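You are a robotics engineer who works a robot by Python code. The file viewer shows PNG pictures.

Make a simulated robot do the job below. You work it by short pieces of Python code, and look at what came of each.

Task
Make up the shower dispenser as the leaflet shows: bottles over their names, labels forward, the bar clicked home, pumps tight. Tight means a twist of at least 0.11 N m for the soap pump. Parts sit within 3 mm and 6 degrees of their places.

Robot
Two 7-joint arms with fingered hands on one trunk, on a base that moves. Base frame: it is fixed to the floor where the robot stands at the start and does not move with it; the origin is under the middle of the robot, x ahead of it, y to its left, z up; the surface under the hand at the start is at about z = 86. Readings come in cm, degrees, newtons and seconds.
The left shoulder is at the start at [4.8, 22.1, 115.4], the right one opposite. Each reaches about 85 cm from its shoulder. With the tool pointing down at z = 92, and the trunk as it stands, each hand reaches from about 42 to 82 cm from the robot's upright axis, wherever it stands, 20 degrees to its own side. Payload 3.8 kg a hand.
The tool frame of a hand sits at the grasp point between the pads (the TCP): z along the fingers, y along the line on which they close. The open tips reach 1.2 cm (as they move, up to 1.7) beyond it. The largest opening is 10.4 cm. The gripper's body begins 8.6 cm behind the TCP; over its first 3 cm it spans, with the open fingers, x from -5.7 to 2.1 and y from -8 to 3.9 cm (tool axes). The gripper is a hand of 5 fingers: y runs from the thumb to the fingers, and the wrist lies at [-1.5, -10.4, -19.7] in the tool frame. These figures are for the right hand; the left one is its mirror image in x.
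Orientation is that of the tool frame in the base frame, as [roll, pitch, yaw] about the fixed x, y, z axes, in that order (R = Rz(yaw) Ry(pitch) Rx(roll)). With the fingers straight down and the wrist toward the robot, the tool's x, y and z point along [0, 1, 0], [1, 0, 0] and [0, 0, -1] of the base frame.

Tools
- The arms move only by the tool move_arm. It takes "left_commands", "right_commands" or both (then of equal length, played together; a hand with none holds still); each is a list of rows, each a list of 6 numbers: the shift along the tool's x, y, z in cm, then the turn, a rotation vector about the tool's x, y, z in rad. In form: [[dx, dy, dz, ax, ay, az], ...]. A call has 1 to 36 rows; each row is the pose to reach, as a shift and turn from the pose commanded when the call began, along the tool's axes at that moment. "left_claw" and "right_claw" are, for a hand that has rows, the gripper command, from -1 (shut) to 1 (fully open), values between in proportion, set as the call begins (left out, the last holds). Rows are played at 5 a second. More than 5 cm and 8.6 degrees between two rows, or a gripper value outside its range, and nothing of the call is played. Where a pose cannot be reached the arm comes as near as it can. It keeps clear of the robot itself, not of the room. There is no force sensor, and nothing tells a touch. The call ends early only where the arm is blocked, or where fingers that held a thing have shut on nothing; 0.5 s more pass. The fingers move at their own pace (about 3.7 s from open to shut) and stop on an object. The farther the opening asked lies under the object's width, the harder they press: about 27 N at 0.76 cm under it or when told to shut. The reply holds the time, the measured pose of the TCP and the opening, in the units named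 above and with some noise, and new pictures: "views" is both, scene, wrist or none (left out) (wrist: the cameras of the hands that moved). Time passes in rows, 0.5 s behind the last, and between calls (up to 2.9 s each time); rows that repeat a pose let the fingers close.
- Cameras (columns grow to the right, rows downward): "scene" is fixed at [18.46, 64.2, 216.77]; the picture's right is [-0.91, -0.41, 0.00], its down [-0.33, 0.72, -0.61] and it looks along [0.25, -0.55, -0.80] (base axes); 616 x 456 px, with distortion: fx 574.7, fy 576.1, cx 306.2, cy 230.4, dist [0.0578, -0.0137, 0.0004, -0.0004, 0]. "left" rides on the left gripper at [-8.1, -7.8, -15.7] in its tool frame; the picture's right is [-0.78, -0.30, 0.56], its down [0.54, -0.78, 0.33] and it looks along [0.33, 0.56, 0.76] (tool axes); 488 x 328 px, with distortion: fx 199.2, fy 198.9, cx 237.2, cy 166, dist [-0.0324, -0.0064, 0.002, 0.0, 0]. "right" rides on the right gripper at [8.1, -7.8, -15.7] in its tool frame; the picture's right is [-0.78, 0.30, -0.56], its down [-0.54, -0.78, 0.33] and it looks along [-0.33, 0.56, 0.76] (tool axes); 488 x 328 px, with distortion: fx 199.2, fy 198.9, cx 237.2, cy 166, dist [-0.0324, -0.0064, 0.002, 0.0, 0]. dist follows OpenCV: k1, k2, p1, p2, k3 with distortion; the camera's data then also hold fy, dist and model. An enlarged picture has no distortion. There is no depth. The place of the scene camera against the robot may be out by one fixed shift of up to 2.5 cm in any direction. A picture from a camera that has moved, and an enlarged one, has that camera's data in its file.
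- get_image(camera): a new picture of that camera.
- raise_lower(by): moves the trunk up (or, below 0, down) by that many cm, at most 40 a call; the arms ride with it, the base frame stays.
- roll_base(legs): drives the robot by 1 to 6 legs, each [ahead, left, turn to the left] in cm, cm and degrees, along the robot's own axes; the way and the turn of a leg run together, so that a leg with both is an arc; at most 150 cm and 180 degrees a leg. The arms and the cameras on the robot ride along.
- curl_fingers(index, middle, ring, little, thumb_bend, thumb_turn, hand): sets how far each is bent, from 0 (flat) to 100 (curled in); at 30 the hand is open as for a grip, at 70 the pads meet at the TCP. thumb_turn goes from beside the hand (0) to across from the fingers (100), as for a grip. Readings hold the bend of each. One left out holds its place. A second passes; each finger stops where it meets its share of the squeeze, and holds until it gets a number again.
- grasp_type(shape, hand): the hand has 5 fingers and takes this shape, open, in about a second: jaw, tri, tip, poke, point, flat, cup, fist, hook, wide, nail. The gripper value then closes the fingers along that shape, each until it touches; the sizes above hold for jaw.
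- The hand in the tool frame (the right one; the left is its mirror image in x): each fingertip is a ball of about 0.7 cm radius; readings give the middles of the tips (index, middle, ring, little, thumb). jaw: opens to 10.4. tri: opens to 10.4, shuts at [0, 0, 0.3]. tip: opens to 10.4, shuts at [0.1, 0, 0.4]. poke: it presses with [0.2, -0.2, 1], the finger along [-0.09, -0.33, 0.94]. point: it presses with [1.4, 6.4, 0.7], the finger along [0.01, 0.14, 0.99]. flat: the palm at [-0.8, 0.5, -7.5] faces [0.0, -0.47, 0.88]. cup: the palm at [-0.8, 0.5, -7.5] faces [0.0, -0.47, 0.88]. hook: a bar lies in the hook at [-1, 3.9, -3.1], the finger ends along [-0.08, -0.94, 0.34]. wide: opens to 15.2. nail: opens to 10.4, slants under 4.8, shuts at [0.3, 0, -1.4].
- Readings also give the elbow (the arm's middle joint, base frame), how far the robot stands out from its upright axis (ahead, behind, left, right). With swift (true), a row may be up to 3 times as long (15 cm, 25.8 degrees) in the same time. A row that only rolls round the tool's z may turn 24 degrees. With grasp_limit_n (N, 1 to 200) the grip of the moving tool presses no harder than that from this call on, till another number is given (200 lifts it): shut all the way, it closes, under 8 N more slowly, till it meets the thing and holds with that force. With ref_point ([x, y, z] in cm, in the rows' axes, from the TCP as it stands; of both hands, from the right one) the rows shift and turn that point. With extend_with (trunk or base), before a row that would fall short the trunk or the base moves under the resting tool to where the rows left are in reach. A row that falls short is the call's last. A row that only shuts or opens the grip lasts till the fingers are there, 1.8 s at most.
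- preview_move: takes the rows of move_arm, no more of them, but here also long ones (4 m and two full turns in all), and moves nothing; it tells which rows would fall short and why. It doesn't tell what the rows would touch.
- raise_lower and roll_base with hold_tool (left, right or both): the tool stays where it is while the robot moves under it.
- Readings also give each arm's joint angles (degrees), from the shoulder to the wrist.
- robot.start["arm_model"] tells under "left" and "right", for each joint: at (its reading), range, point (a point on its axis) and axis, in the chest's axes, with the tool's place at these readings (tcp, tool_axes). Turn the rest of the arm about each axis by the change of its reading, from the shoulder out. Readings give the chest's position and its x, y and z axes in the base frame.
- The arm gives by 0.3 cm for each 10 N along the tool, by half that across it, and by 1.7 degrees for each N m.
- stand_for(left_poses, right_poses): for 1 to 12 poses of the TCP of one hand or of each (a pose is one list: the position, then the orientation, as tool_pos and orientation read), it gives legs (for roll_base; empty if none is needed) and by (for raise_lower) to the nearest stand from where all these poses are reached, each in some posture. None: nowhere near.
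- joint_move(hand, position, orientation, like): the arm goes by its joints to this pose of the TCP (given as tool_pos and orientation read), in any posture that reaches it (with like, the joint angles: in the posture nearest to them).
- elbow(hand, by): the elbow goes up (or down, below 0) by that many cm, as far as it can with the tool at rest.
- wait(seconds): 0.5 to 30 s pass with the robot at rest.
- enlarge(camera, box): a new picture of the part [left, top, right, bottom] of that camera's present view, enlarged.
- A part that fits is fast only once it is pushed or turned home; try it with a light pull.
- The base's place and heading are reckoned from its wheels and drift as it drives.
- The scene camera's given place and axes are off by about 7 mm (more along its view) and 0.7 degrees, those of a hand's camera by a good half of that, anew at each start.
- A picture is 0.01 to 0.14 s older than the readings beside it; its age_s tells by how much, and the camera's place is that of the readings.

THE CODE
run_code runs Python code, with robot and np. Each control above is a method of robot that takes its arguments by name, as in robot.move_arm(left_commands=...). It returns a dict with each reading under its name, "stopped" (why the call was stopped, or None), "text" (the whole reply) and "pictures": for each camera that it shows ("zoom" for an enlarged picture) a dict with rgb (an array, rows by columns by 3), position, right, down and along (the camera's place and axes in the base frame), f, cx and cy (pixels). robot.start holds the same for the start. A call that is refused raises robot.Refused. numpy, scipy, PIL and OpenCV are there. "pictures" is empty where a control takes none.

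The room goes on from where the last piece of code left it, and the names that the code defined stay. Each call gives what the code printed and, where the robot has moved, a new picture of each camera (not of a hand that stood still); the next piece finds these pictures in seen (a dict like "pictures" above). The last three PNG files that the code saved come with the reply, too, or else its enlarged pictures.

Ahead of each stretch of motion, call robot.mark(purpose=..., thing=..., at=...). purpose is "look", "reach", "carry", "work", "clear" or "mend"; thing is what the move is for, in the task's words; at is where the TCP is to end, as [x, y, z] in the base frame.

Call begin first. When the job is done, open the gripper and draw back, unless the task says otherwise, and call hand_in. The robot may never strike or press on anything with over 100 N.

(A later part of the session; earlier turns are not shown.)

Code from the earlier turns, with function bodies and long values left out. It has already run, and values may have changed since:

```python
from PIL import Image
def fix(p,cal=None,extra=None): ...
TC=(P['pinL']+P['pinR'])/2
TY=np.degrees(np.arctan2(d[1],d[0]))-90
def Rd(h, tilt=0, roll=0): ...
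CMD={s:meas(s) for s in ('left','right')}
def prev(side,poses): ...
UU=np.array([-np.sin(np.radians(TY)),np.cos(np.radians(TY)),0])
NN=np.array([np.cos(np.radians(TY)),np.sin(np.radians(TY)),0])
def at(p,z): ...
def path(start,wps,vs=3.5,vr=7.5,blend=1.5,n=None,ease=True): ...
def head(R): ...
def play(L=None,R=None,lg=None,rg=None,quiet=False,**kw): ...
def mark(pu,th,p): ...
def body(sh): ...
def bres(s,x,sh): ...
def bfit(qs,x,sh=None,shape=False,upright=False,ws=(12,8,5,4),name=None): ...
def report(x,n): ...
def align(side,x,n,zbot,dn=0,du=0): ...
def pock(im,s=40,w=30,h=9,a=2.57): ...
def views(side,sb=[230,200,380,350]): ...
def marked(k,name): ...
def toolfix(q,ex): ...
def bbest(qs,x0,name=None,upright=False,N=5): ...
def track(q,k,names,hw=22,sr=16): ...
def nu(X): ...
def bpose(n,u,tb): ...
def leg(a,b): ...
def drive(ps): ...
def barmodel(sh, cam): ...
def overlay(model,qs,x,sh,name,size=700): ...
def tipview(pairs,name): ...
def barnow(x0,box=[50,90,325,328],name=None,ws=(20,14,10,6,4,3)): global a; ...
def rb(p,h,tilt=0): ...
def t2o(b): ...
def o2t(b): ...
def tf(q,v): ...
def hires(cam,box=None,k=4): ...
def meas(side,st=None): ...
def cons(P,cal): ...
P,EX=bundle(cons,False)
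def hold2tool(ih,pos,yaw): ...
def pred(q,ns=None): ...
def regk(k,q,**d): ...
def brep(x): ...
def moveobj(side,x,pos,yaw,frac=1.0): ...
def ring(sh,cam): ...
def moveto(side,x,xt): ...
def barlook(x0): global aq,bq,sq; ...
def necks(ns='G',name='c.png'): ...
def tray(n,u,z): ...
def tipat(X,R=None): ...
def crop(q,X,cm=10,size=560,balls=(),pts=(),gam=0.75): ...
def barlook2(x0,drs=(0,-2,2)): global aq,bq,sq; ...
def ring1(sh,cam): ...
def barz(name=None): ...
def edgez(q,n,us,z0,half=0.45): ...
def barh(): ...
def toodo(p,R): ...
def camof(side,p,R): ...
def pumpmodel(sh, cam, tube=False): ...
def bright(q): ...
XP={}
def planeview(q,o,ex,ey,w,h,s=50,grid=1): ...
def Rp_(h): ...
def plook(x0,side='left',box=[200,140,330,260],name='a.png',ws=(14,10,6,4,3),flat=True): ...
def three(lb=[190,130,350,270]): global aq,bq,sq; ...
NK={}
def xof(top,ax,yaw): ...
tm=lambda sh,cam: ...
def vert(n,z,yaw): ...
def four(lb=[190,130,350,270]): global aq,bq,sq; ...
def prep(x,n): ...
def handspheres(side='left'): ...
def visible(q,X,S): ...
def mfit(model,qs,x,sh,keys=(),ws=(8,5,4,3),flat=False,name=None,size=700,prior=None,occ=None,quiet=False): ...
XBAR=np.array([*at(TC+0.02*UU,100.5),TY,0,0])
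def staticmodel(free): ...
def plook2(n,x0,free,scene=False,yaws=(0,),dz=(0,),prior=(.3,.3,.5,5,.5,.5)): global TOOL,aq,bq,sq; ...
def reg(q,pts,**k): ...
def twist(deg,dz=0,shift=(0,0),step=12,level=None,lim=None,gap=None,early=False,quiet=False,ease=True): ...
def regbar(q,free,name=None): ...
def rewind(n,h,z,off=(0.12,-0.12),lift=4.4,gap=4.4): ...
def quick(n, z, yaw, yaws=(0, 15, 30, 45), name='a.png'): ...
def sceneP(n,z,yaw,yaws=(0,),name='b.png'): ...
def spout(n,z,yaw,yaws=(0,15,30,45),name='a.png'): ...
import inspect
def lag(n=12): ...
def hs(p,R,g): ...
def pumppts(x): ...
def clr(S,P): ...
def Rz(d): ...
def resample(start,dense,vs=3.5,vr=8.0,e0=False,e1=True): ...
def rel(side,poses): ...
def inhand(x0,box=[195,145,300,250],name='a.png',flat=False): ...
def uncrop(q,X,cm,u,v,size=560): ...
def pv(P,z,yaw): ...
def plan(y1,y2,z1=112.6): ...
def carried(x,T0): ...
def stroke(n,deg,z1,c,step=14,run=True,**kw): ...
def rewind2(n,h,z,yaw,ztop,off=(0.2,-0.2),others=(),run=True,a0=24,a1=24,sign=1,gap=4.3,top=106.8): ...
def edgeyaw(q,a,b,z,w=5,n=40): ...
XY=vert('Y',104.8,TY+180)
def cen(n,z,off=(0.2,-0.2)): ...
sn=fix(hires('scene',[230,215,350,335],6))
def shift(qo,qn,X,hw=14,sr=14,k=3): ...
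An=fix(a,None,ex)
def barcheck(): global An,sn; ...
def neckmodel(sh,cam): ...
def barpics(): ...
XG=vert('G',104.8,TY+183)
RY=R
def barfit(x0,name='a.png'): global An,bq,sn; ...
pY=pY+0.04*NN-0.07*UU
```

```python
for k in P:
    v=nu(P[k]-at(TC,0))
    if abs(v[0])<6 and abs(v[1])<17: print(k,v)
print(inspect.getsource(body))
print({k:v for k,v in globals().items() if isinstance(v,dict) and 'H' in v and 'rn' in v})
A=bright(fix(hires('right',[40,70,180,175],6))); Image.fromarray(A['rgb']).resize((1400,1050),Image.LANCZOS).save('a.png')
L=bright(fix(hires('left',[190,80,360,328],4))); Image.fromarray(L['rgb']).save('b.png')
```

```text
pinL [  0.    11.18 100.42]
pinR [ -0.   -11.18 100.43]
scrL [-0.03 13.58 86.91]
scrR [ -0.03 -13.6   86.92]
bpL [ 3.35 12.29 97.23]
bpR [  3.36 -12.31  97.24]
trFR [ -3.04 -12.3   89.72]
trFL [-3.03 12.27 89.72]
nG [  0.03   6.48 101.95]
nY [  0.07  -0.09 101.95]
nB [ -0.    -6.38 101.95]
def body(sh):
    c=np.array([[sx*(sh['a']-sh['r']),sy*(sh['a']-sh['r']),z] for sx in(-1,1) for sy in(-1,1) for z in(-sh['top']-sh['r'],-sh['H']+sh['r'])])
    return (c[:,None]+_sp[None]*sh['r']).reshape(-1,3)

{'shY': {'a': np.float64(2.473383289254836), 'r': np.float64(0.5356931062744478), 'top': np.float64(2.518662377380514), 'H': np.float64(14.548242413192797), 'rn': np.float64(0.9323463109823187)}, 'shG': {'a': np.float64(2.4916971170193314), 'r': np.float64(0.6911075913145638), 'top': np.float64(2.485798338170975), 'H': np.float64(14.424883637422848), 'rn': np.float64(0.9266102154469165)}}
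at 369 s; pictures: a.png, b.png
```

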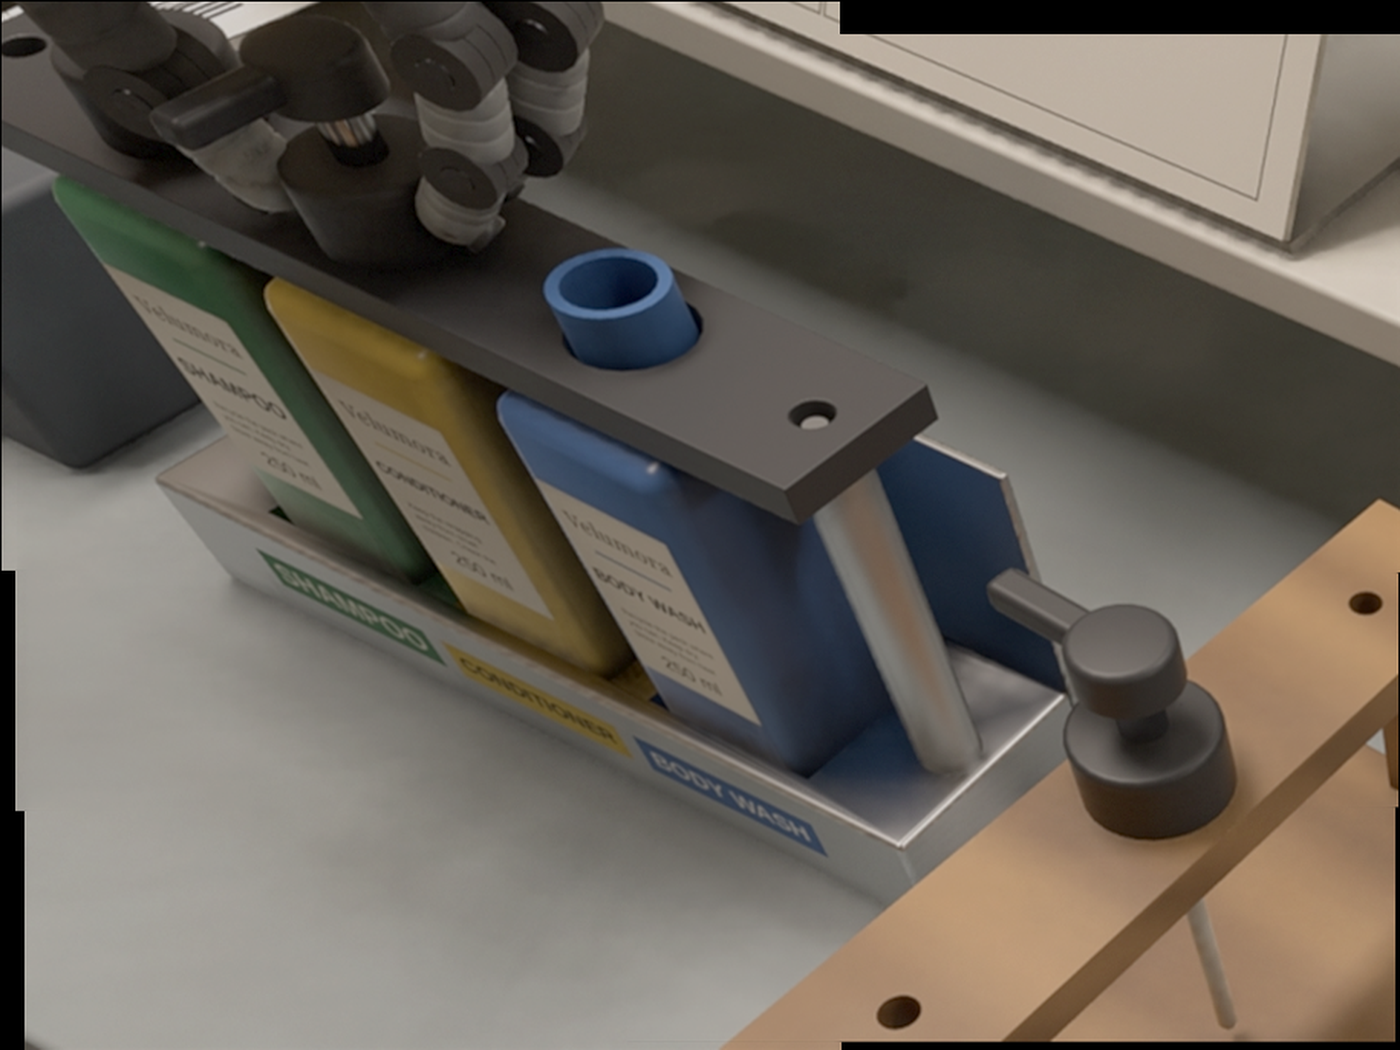

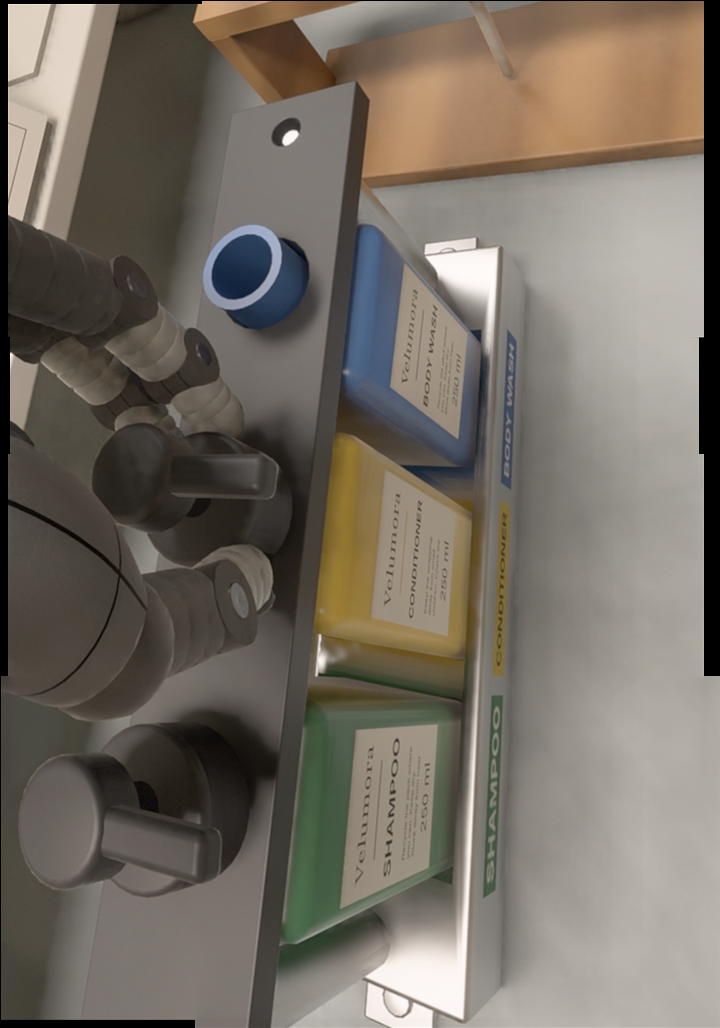

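```python
mark('mend','bar (lifted clear to click it again)',pY+[0,0,2.05])
pY=pY+0.03*UU-0.02*NN
play(L=[(pY+[0,0,z],RY) for z in(.7,1.4,1.9,2.05)])
xb=barfit(XBAR+[0,0,2.1,0,0,0])
```

```text
left pos [ 55.13  -2.81 104.05] cmd [ 55.2   -2.86 104.  ] ori [-179.9, 0.0, 17.0] rot err [ 0.09  0.03 -0.03] gap 2.63 
  bend [61.0, 61.0, 100.0, 100.0, 60.0, 100.0] tips [[-0.88, 1.89, 0.35], [0.91, 1.86, 0.33], [2.49, -0.42, -6.51], [3.71, -0.5, -7.13], [-0.05, -2.04, 0.21]] 
  q [127.9, 48.8, -115.3, 96.6, 116.6, -50.0, -12.5] elbow [43.73, 35.34, 125.17]
t 370.0 stopped None base [6.81, 4.43, -20.8] chest [7.48, 3.91, 115.8]
fit [ 55.27  -2.54 102.66 -10.98   0.19   0.45] {} med 0.13 inliers 166 of 194
pin 11.16 [-0.16 -0.02  2.24]
pin -11.16 [ 0.15 -0.01  2.07]
at 370 s; pictures: scene, left, a.png
```

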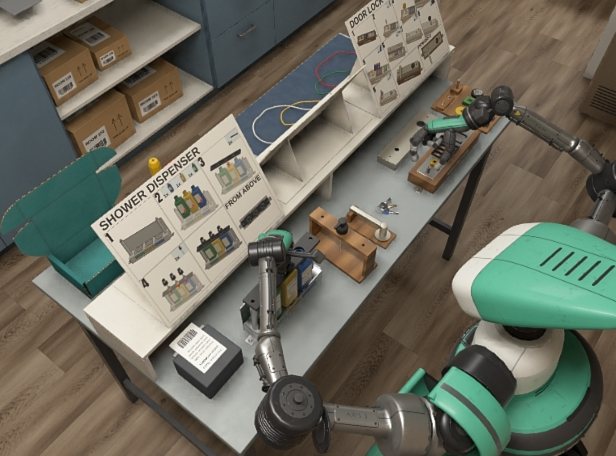

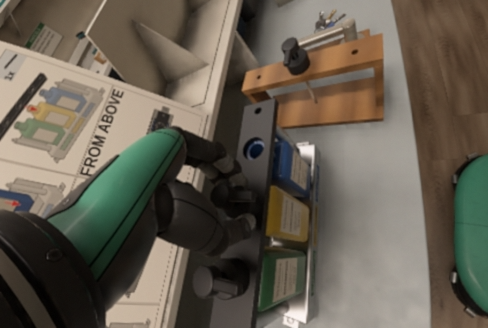

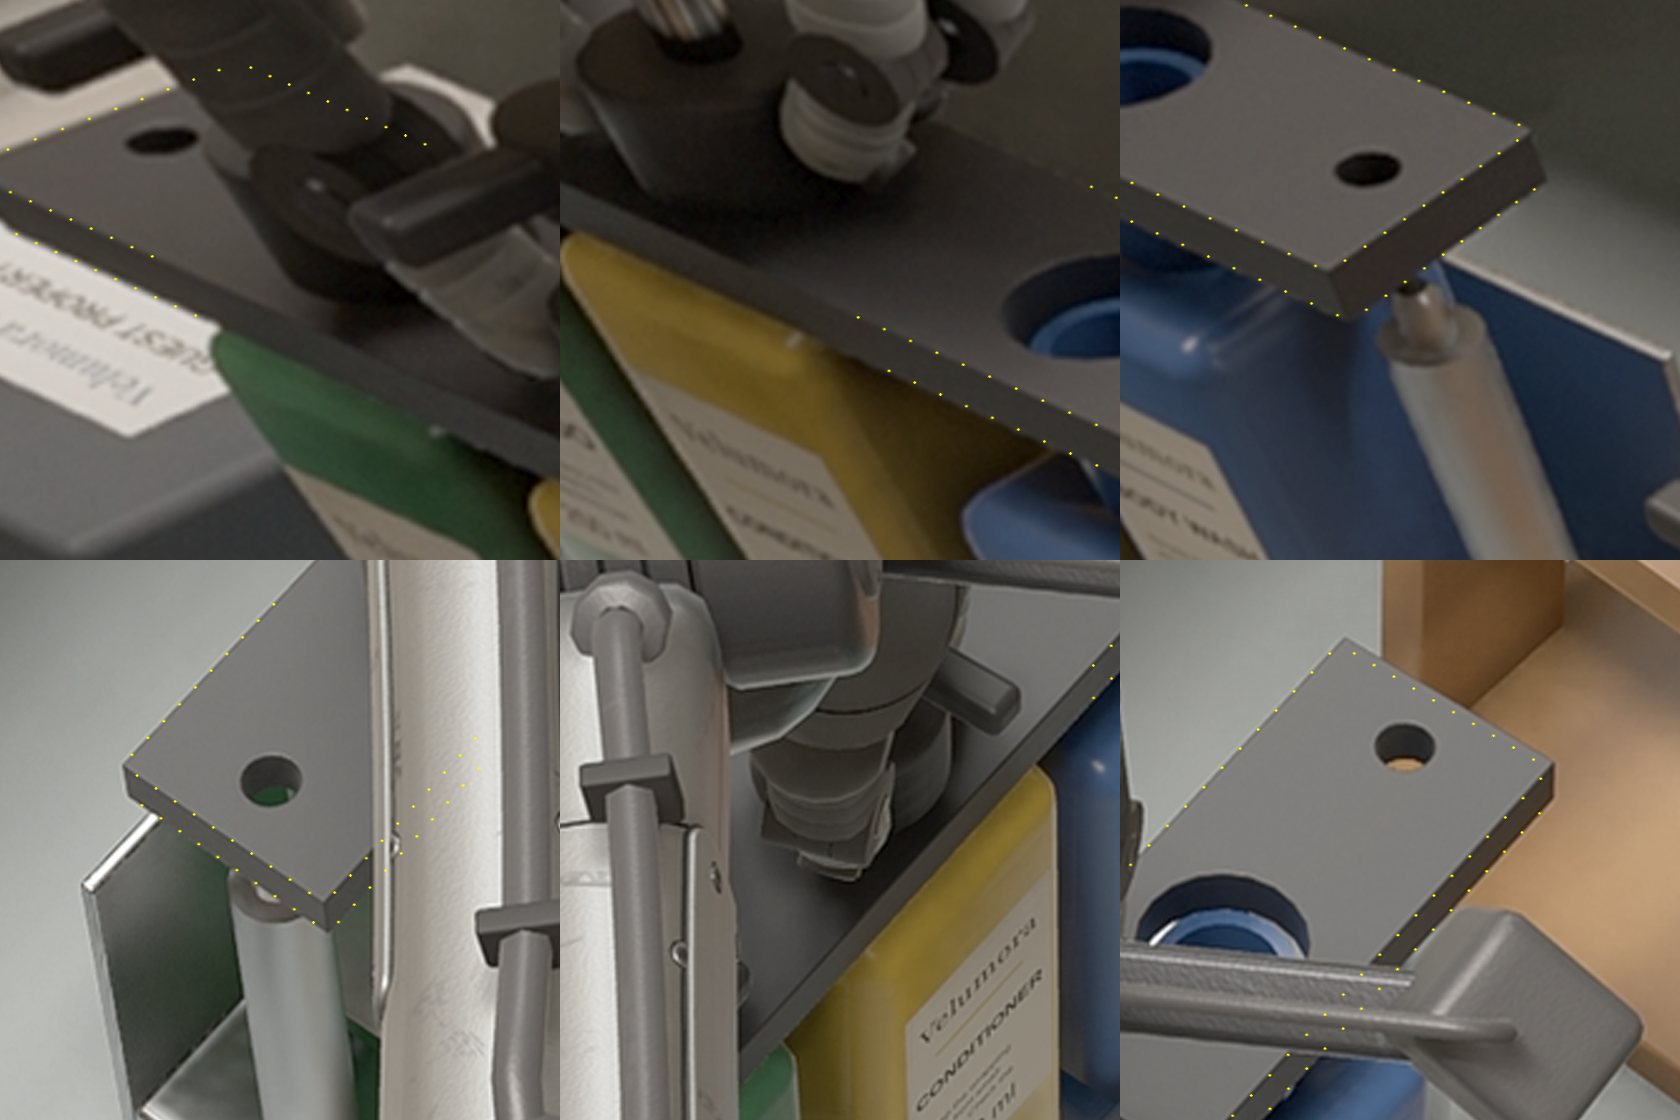

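```python
mark('carry','bar, back onto its pins',pY)
def tobar(z): return moveto('left',xb,np.array([*(XBAR[:3]+[0,0,z]),XBAR[3],xb[4]*0.5,xb[5]*0.3]))
play(L=[tobar(z) for z in(1.9,1.45,1.1)])
xb=barfit(XBAR+[0,0,1.1,0,0,0])
```

```text
left pos [ 55.21  -2.72 102.73] cmd [ 55.2   -2.84 102.95] ori [179.6, 0.1, 16.4] rot err [-0.08 -0.01  0.16] gap 2.63 
  bend [61.0, 61.0, 100.0, 100.0, 60.0, 100.0] tips [[-0.88, 1.89, 0.35], [0.91, 1.86, 0.33], [2.49, -0.42, -6.51], [3.71, -0.5, -7.13], [-0.05, -2.04, 0.21]] 
  q [126.5, 49.4, -115.4, 97.2, 115.9, -48.4, -13.3] elbow [43.9, 35.93, 124.46]
t 371.0 stopped None base [6.81, 4.43, -20.8] chest [7.48, 3.91, 115.8]
fit [ 55.32  -2.52 101.57 -11.52  -0.53   0.06] {} med 0.49 inliers 155 of 196
pin 11.16 [-0.01  0.01  1.08]
pin -11.16 [0.09 0.01 1.06]
at 371 s; pictures: scene, left, a.png
```

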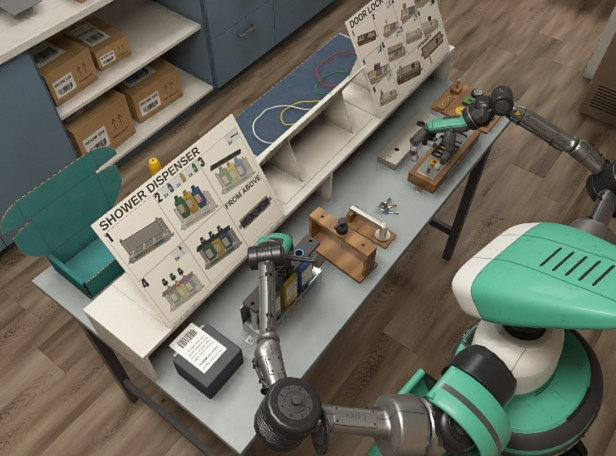

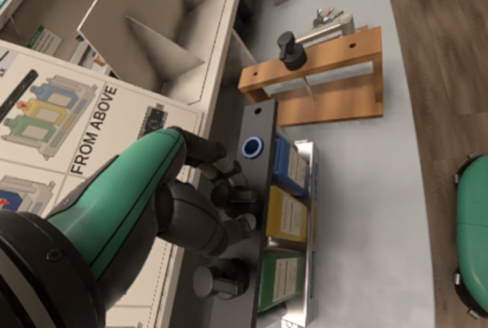

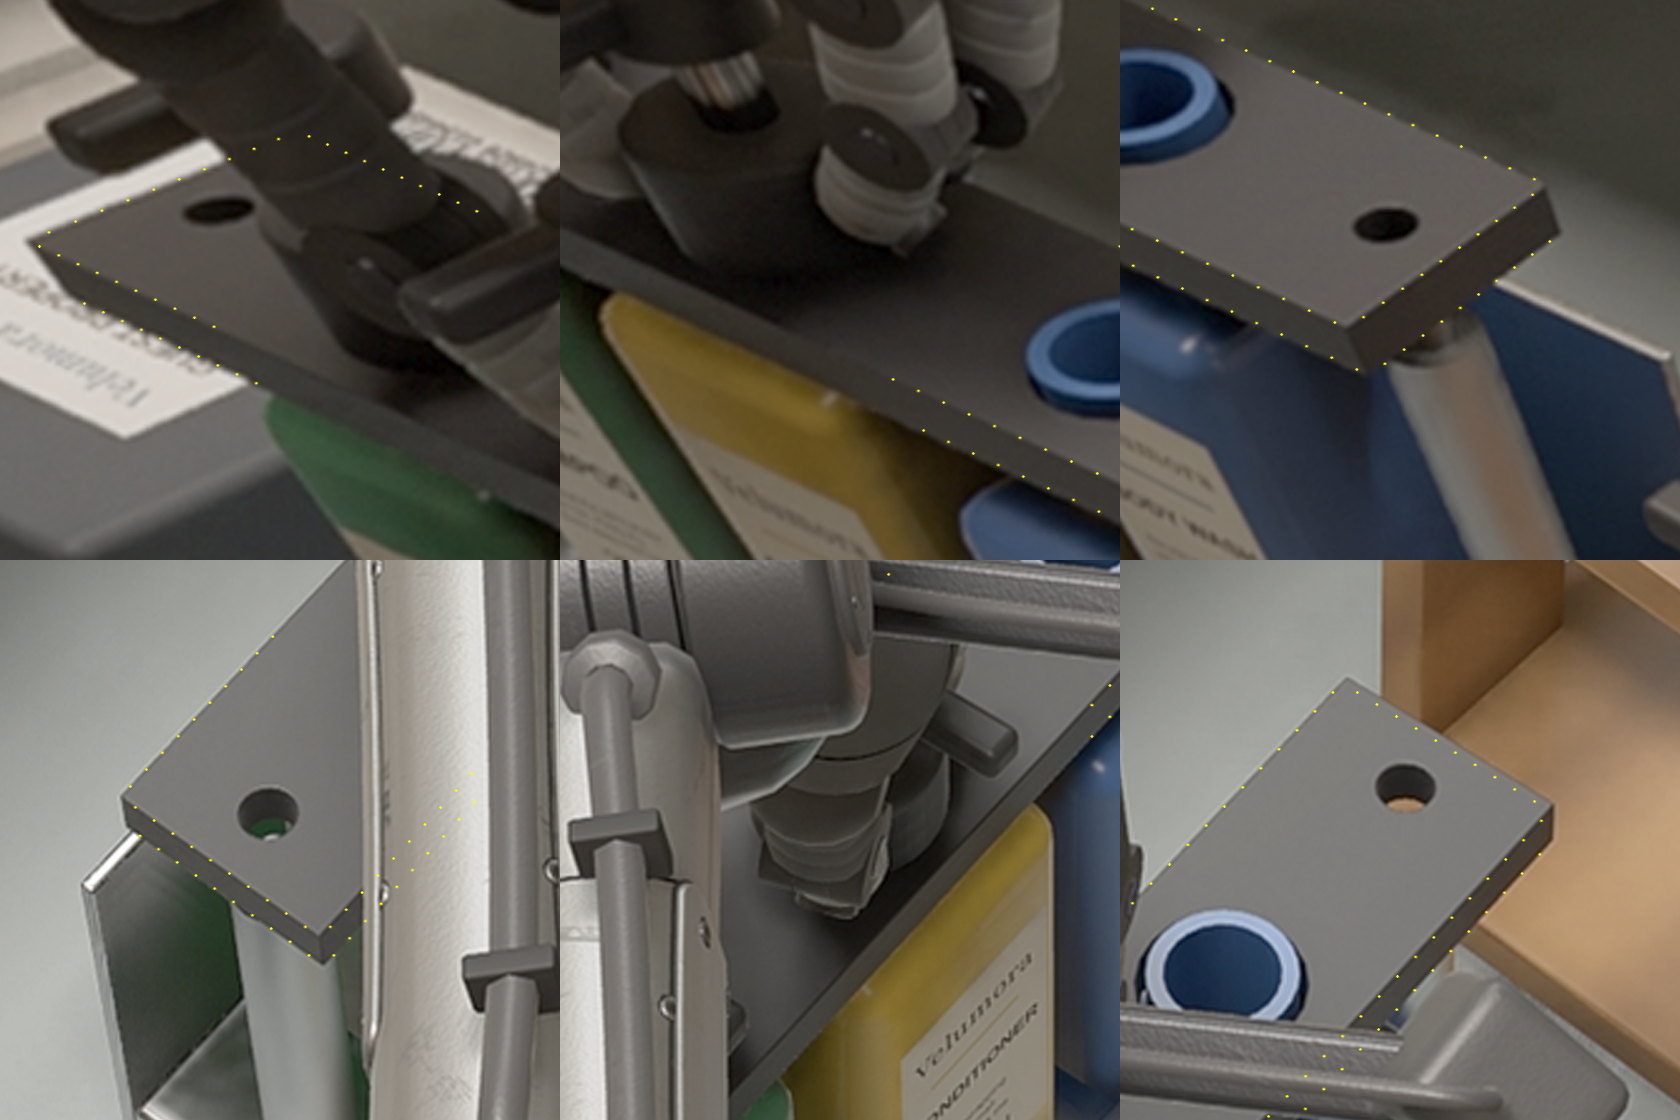

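```python
def tobar(z): return moveto('left',xb,np.array([*(XBAR[:3]+[0,0,z]),XBAR[3],xb[4],xb[5]]))
play(L=[tobar(z) for z in(.95,.75,.55,.35,.2,.05)],quiet=True)
barcheck(); print()
pY,RY=CMD['left']; print(pY)
mark('work','bar, pressed home',at(pY,101.6))
play(L=[(pY,RY)],lg=3.4,quiet=True)
barcheck(); print()
play(L=[(at(pY,z),RY) for z in(101.65,101.3,100.9,100.5)])
xb=barfit(XBAR,name='b.png'); barcheck(); barpics()
```

```text
barR [-0.33 -4.67] [-1.67 -3.33] 0.99 0.99 n,u,z [0.09 0.02 0.21] [0.17]
barL [-2.67 -0.83] [ 0.83 -0.5 ] 0.9 0.97 n,u,z [-0.06 -0.    0.09] [0.17]
Glab [-2.67 -3.  ] 0.99 n,z [-0.02  0.23] | Ylab [-5.   -1.33] 0.99 n,z [-0.19  0.24] | Blab [0.33 0.  ] 1.0 n,z [ 0.02 -0.01] | 
[ 55.16  -2.84 101.93]
barR [ 0.33 -1.83] [-0.5  -1.33] 0.99 0.99 n,u,z [ 0.04 -0.    0.07] [0.16]
barL [-0.83  0.67] [ 1.17 -0.5 ] 0.9 0.92 n,u,z [-0.04 -0.03  0.02] [0.32]
Glab [-1.67 -1.33] 0.99 n,z [-0.03  0.12] | Ylab [-2.67  1.33] 0.99 n,z [-0.16  0.02] | Blab [0.33 0.33] 1.0 n,z [ 0.01 -0.03] | 
left pos [ 55.17  -2.64 101.43] cmd [ 55.16  -2.84 100.5 ] ori [179.7, -0.2, 16.1] rot err [ 0.11 -0.26  0.12] gap 3.57 
  bend [57.0, 57.0, 95.0, 96.0, 56.0, 100.0] tips [[-0.8, 2.38, 0.4], [0.82, 2.44, 0.46], [2.52, -0.71, -5.56], [3.52, -0.81, -6.25], [0.02, -2.5, 0.26]] 
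  q [125.6, 49.1, -116.8, 97.4, 115.6, -46.5, -14.1] elbow [43.93, 35.49, 124.01]
t 375.1 stopped None base [6.81, 4.43, -20.8] chest [7.33, 3.82, 115.93]
fit [ 55.32  -2.52 100.41 -11.52  -0.07   0.1 ] {} med 0.1 inliers 165 of 195
pin 11.16 [-0.01  0.01 -0.07]
pin -11.16 [ 0.09  0.01 -0.11]
barR [ 1.33 -0.17] [-1.    0.17] 0.99 0.99 n,u,z [ 0.06  0.   -0.05] [0.12]
barL [1.33 2.5 ] [1.   0.17] 0.89 0.79 n,u,z [-0.01 -0.05 -0.09] [0.49]
Glab [ 0.33 -0.67] 0.99 n,z [0.04 0.02] | Ylab [-1.67  1.33] 0.99 n,z [-0.12 -0.01] | Blab [0.67 0.  ] 1.0 n,z [ 0.03 -0.03] |
at 375 s; pictures: scene, left, b.png, a.png
```

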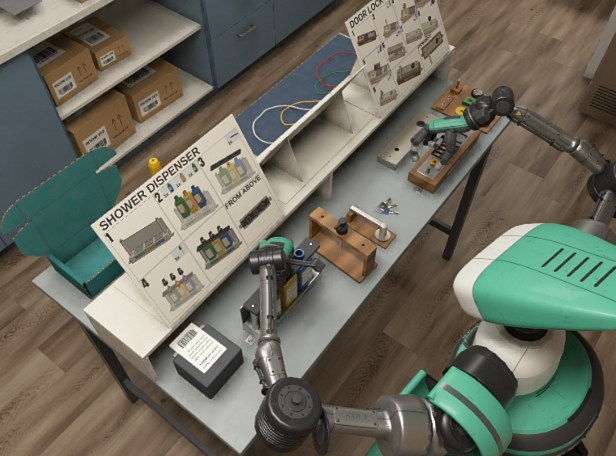

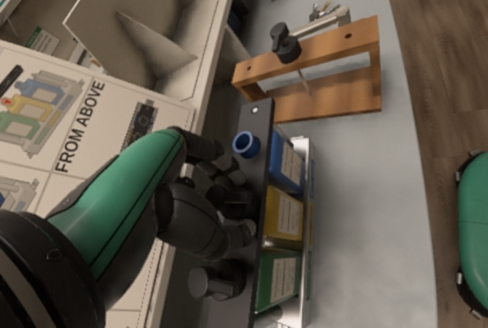

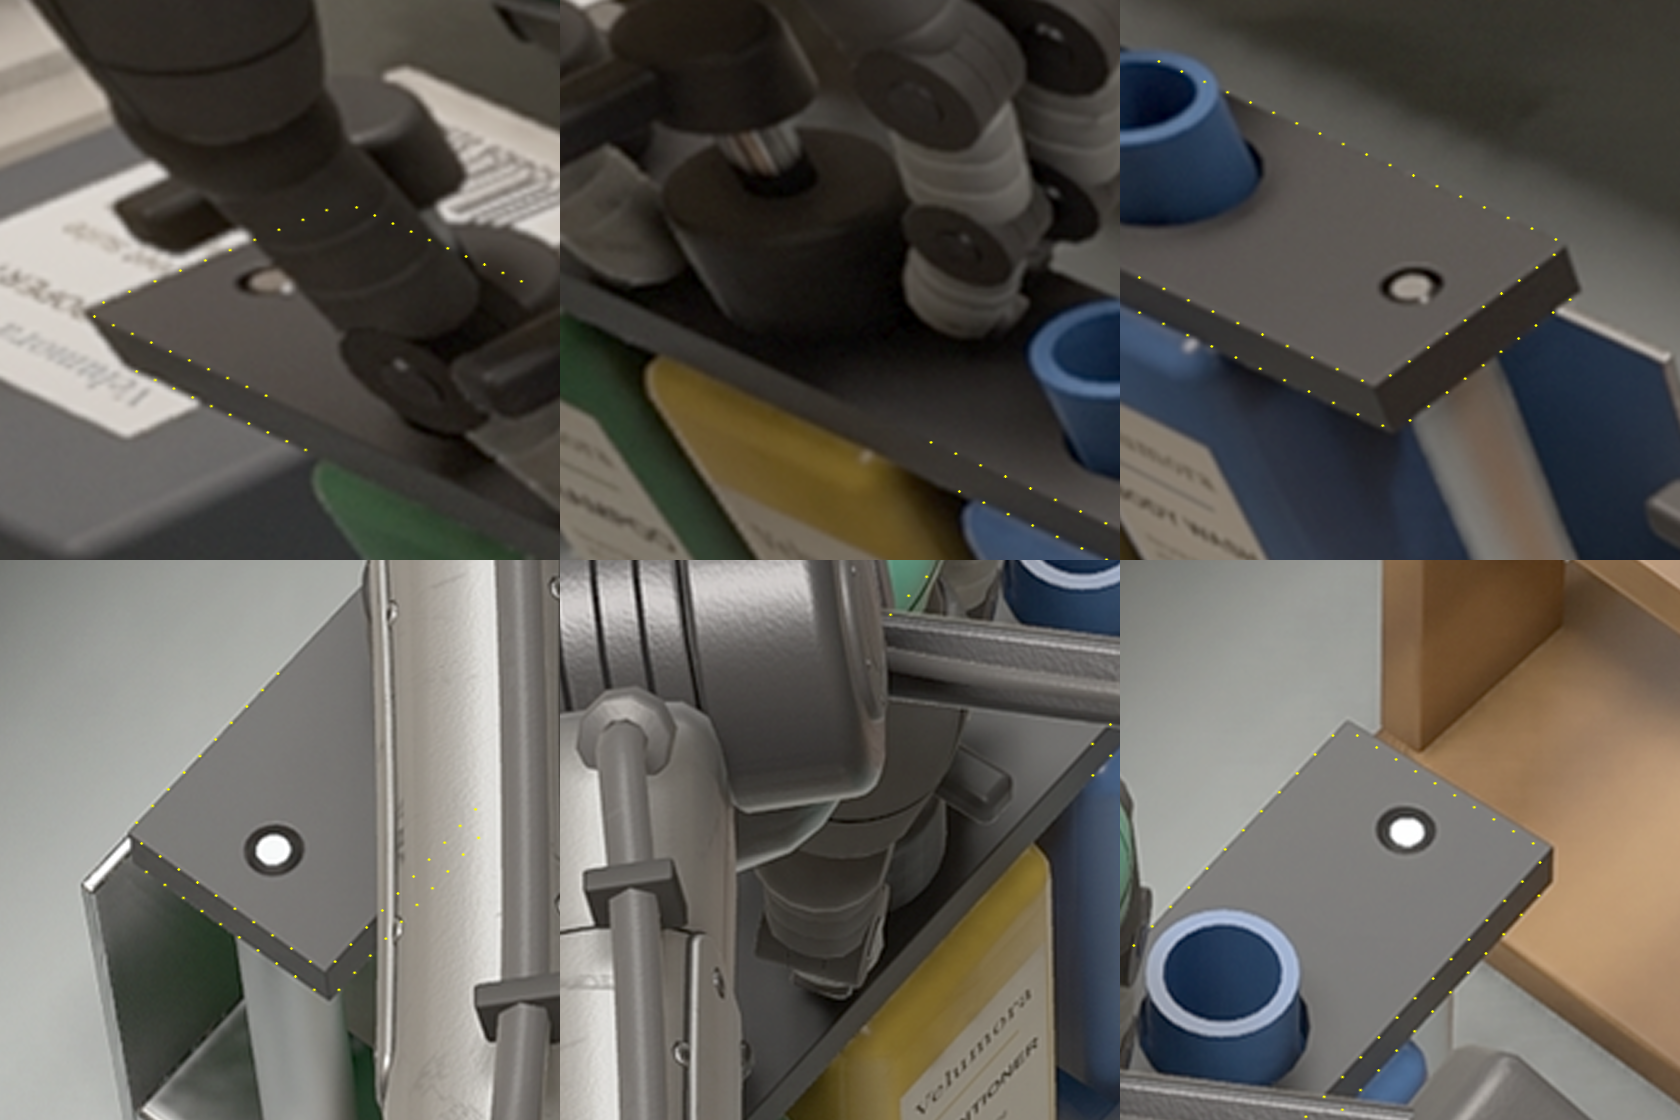

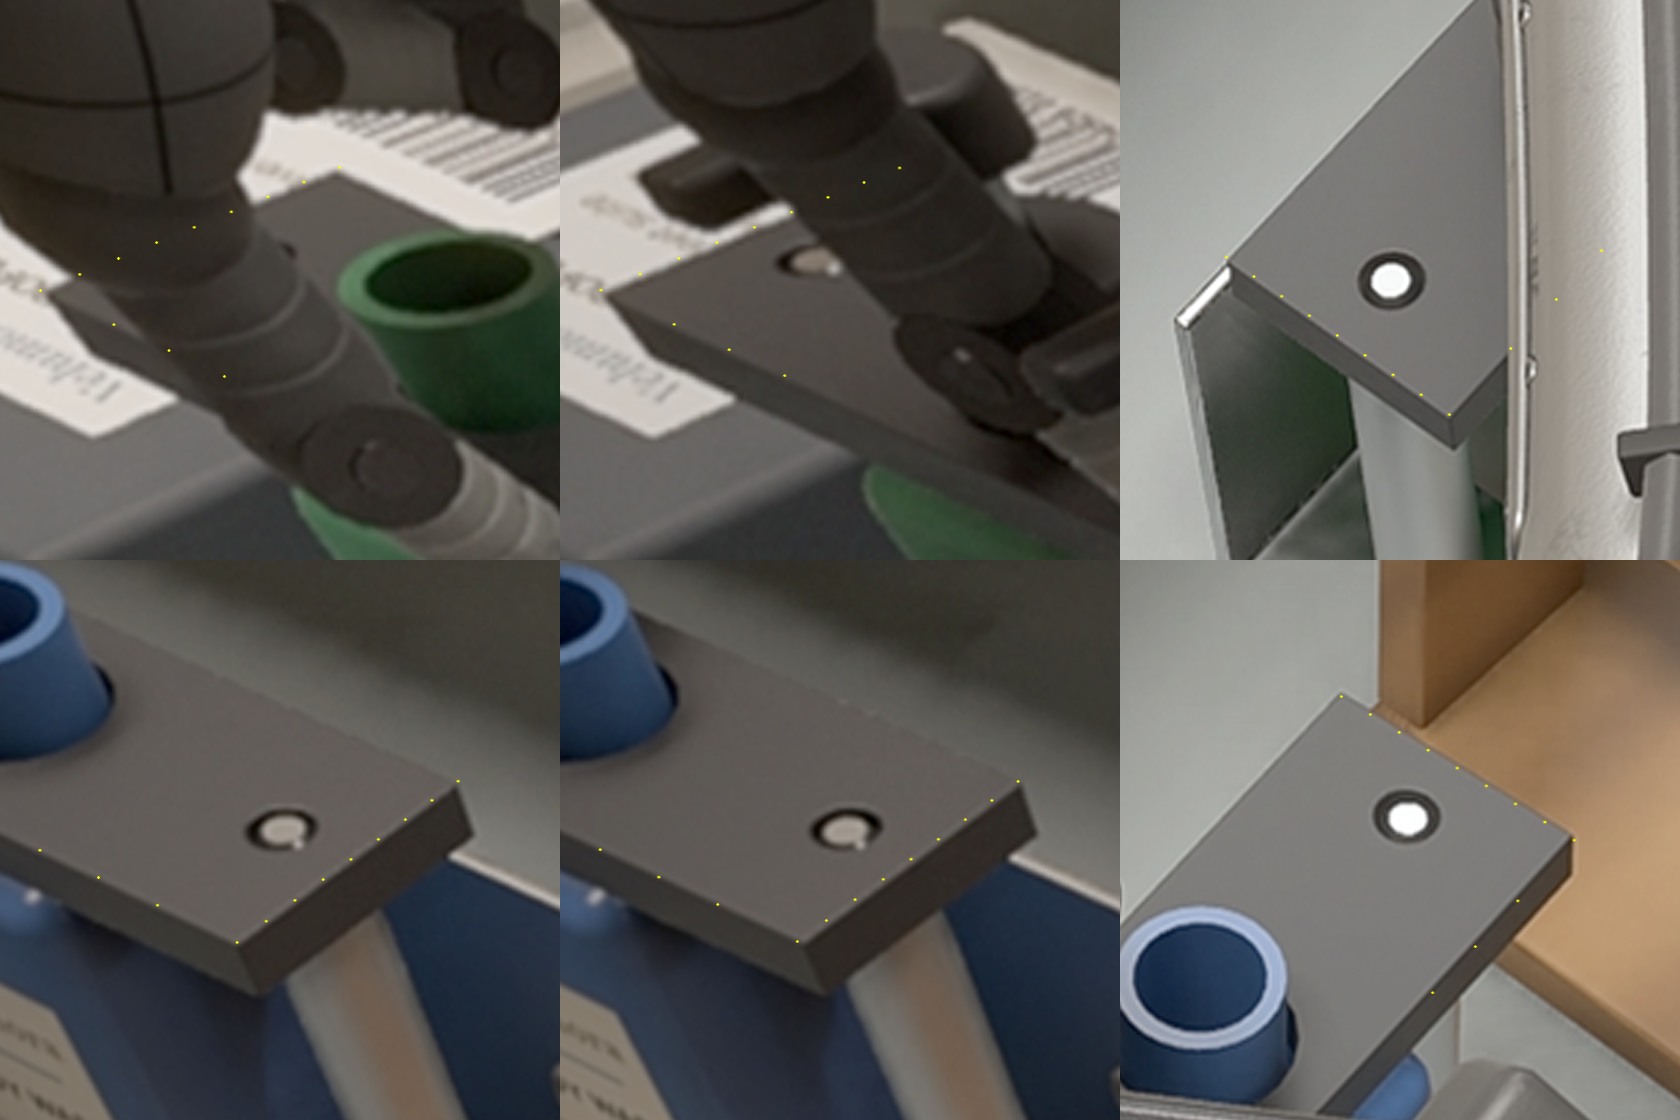

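```python
play(L=[(at(pY,z),RY) for z in(100.3,100.3,101.0,101.6,101.95)])
xb=barfit(XBAR,name='b.png'); barcheck(); barpics()
```

```text
left pos [ 55.08  -2.73 101.97] cmd [ 55.16  -2.84 101.95] ori [179.5, 0.0, 16.0] rot err [-0.15 -0.14  0.02] gap 3.59 
  bend [57.0, 57.0, 95.0, 96.0, 56.0, 100.0] tips [[-0.8, 2.38, 0.4], [0.82, 2.44, 0.46], [2.52, -0.71, -5.56], [3.52, -0.81, -6.25], [-0.06, -2.5, 0.28]] 
  q [125.8, 49.5, -115.9, 97.5, 115.7, -47.4, -14.0] elbow [44.24, 35.37, 123.85]
t 376.6 stopped None base [6.8, 4.43, -20.8] chest [7.43, 3.89, 115.85]
fit [ 55.31  -2.53 100.42 -11.54  -0.24   0.08] {} med 0.42 inliers 177 of 198
pin 11.16 [-0.02 -0.   -0.06]
pin -11.16 [ 0.08 -0.   -0.09]
barR [ 1.17 -0.17] [-1.    0.17] 0.99 0.99 n,u,z [ 0.05  0.01 -0.04] [0.07]
barL [1.  2.5] [1.   0.17] 0.89 0.8 n,u,z [-0.02 -0.04 -0.08] [0.7]
Glab [ 0.   -0.33] 0.99 n,z [0.01 0.02] | Ylab [-1.67  1.67] 0.99 n,z [-0.13 -0.03] | Blab [0.33 0.33] 1.0 n,z [ 0.01 -0.03] |
at 377 s; pictures: scene, left, b.png, a.png
```

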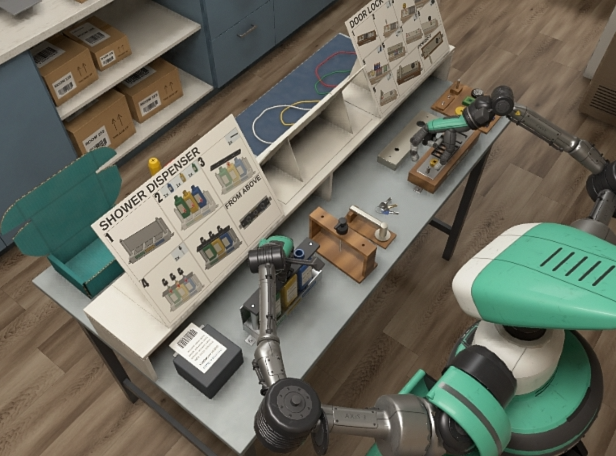

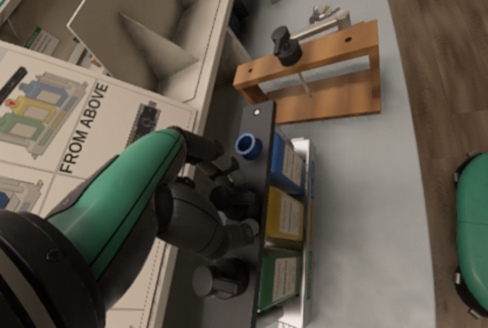

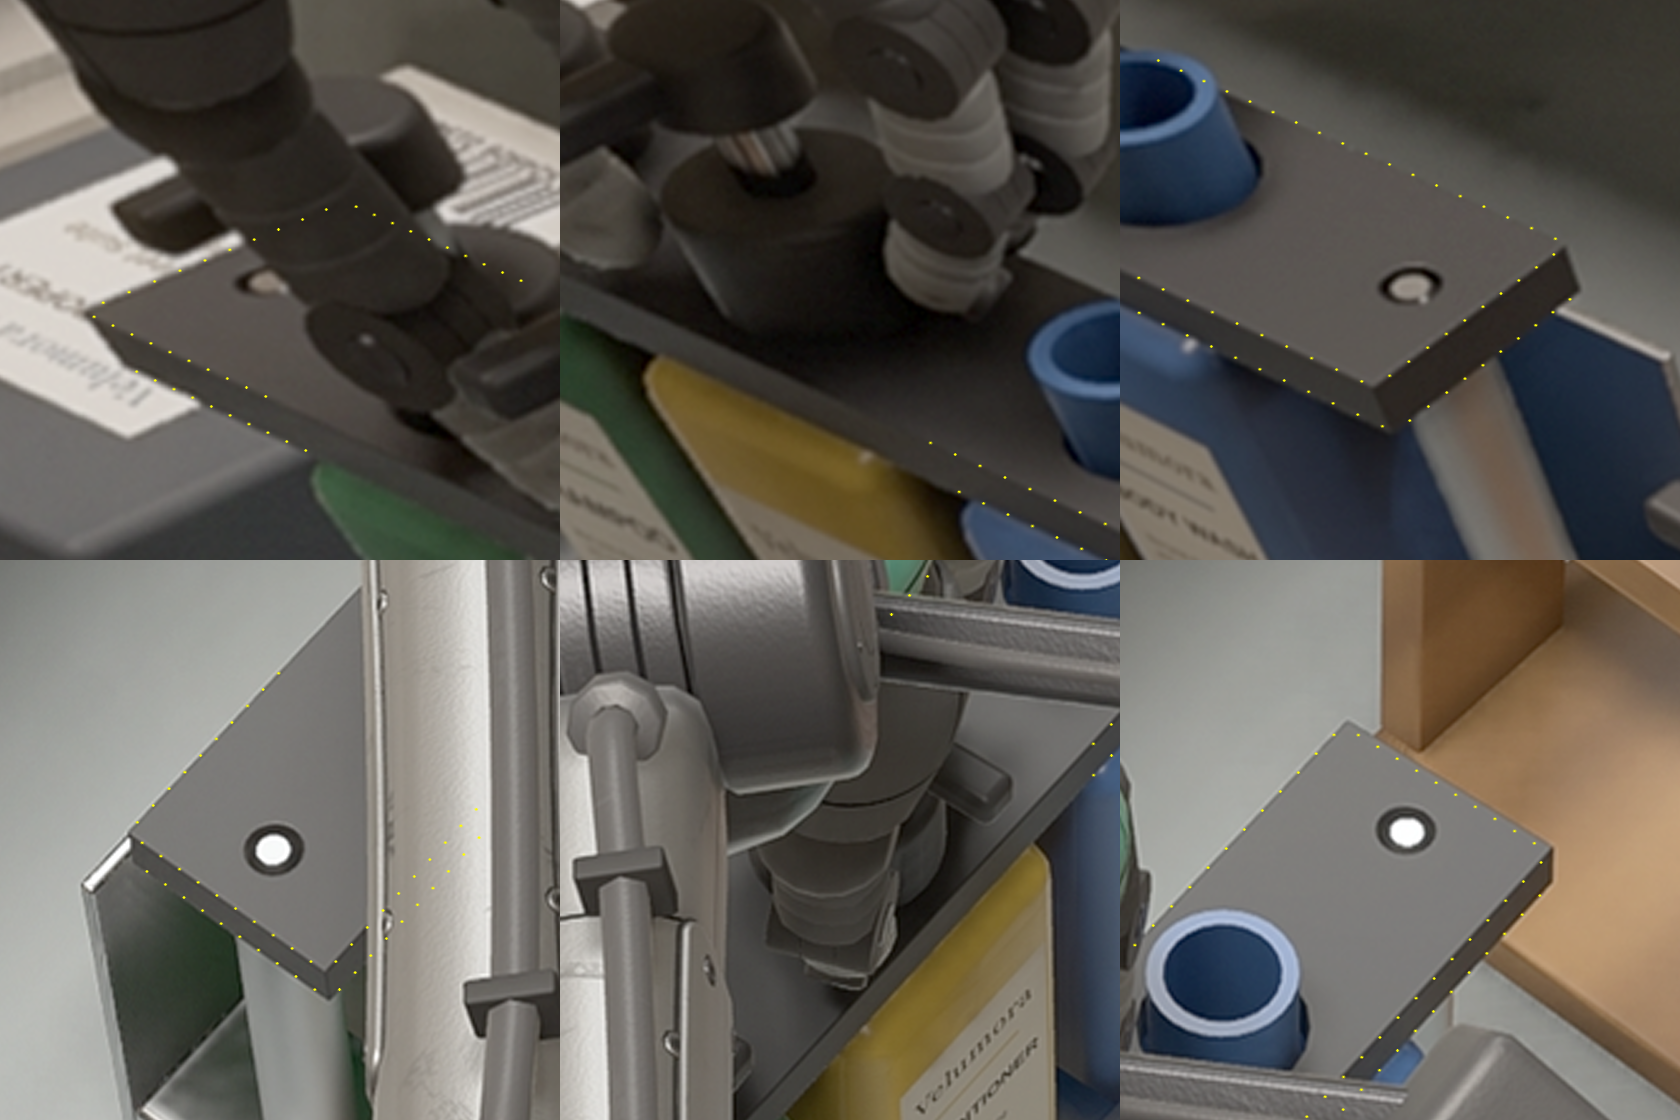

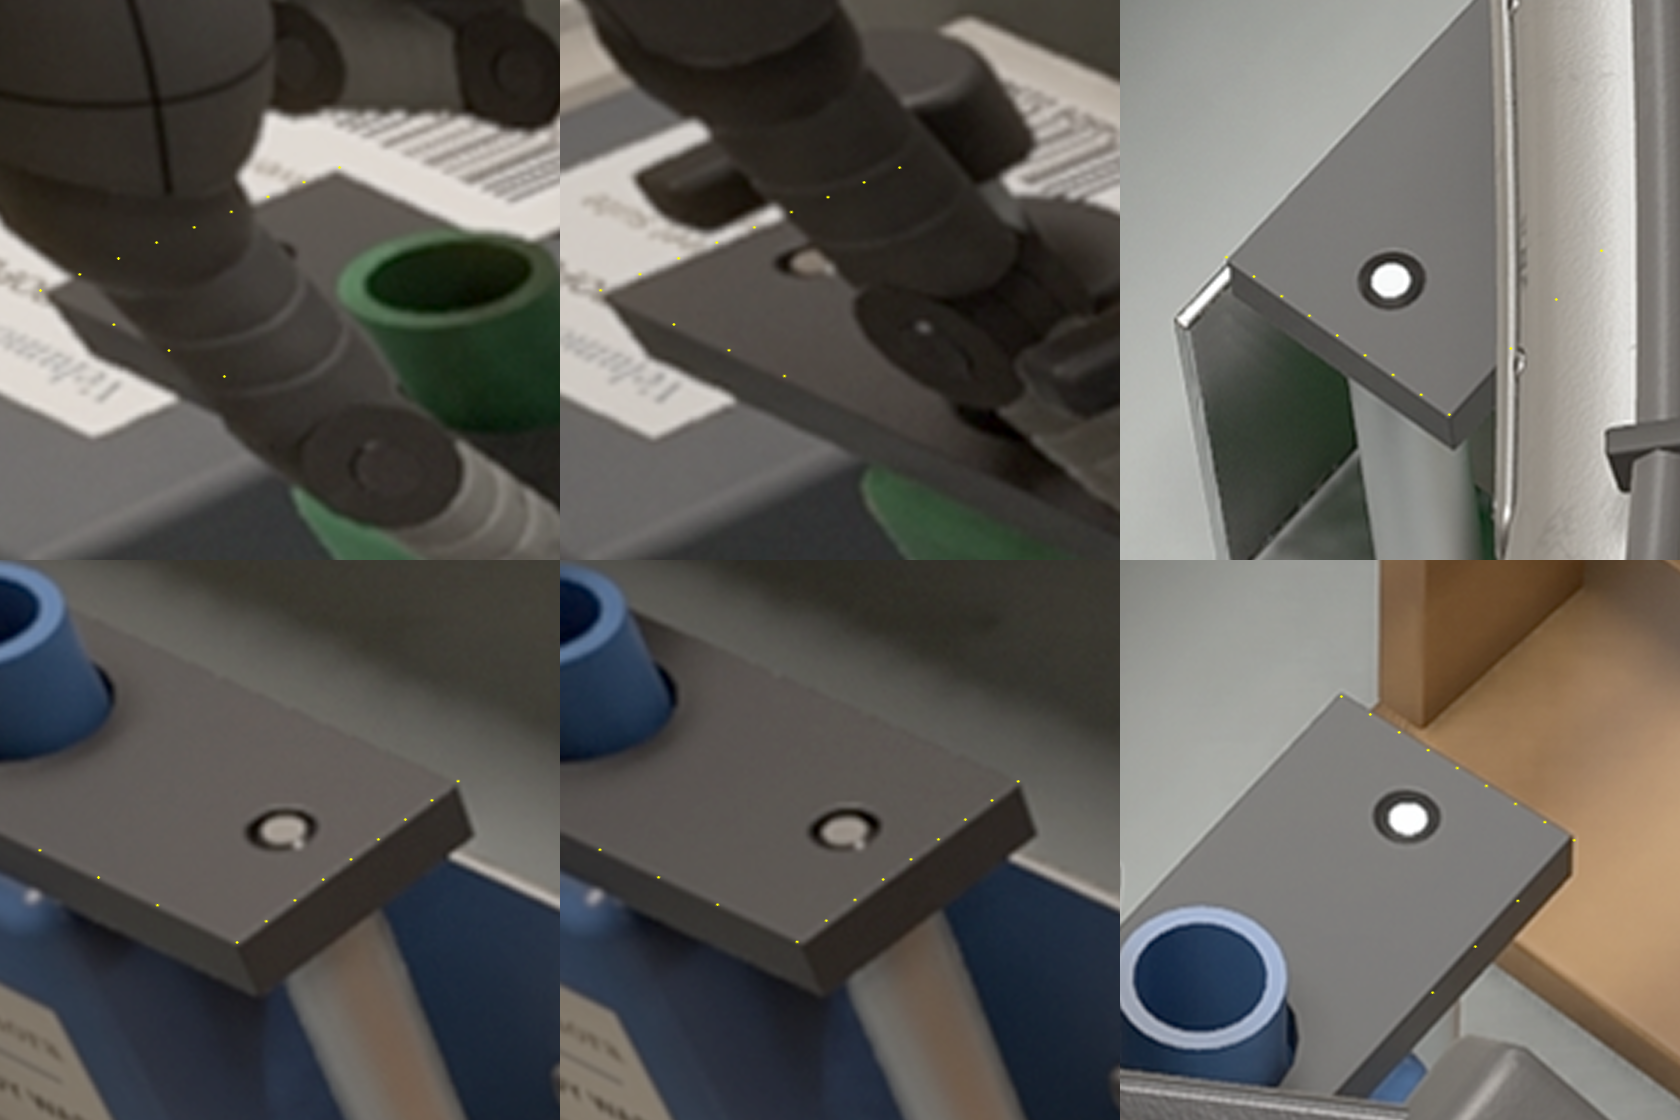

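```python
XBH=xb.copy(); AnH,snH=An,sn
P2=XP['P2'][:3]; R2p=Rp_(-46); p,R=CMD['left']
ps=resample((p,R),path((p,R),[(at(p,107.2),Rd(-70)),(at(P2,107.2)+[0.3,1,0],Rp_(-47)),(at(P2,103.6)+0.1*R2p[:,1]+[0,-.1,0],R2p)],blend=1.5,n=200,ease=False),vs=3.0,e0=True)
for q in ps: print(q[0],round(head(q[1])),clr(hs(q[0]+[0,.2,0],q[1],4.0),pumppts(XY))[0],clr(hs(q[0]+[0,.2,0],q[1],4.4),pumppts(XG))[0])
g=[(at(P2,z),R2p) for z in(99,104,110)]+[(at(P2,114)+[1,3,0],Rp_(-30)),(at(NK['B'],114.3),Rd(51)),(at(NK['B'],108),Rd(51))]+[(at(NK['B'],102.1),Rd(h)) for h in range(54,-150,-20)]
print(prev('left',ps+g))
```

```text
[ 55.16  -2.84 102.93] -71 0.36 1.63
[ 55.16  -2.84 105.02] -70 0.81 2.25
[ 54.82  -3.86 107.18] -69 1.45 3.96
[ 53.94  -6.51 107.2 ] -66 1.7 6.67
[ 53.05  -9.16 107.2 ] -62 3.83 9.46
[ 52.17 -11.81 107.2 ] -59 6.42 12.29
[ 51.28 -14.46 107.2 ] -56 9.18 15.15
[ 50.4  -17.11 107.2 ] -53 12.0 18.04
[ 49.51 -19.76 107.2 ] -50 14.82 20.6
[ 48.74 -22.18 106.49] -47 16.65 22.61
[ 48.59 -22.88 104.53] -46 16.52 22.69
[ 48.53 -23.18 103.6 ] -46 16.5 22.76
every row is in reach
left fingertips at the last pose, as now bent (base frame): [[58.7, -9.5, 101.6], [59.5, -10.8, 101.6], [63.0, -10.7, 107.5], [63.7, -11.6, 108.2], [63.2, -7.5, 101.7]]
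at 377 s; pictures: scene
```

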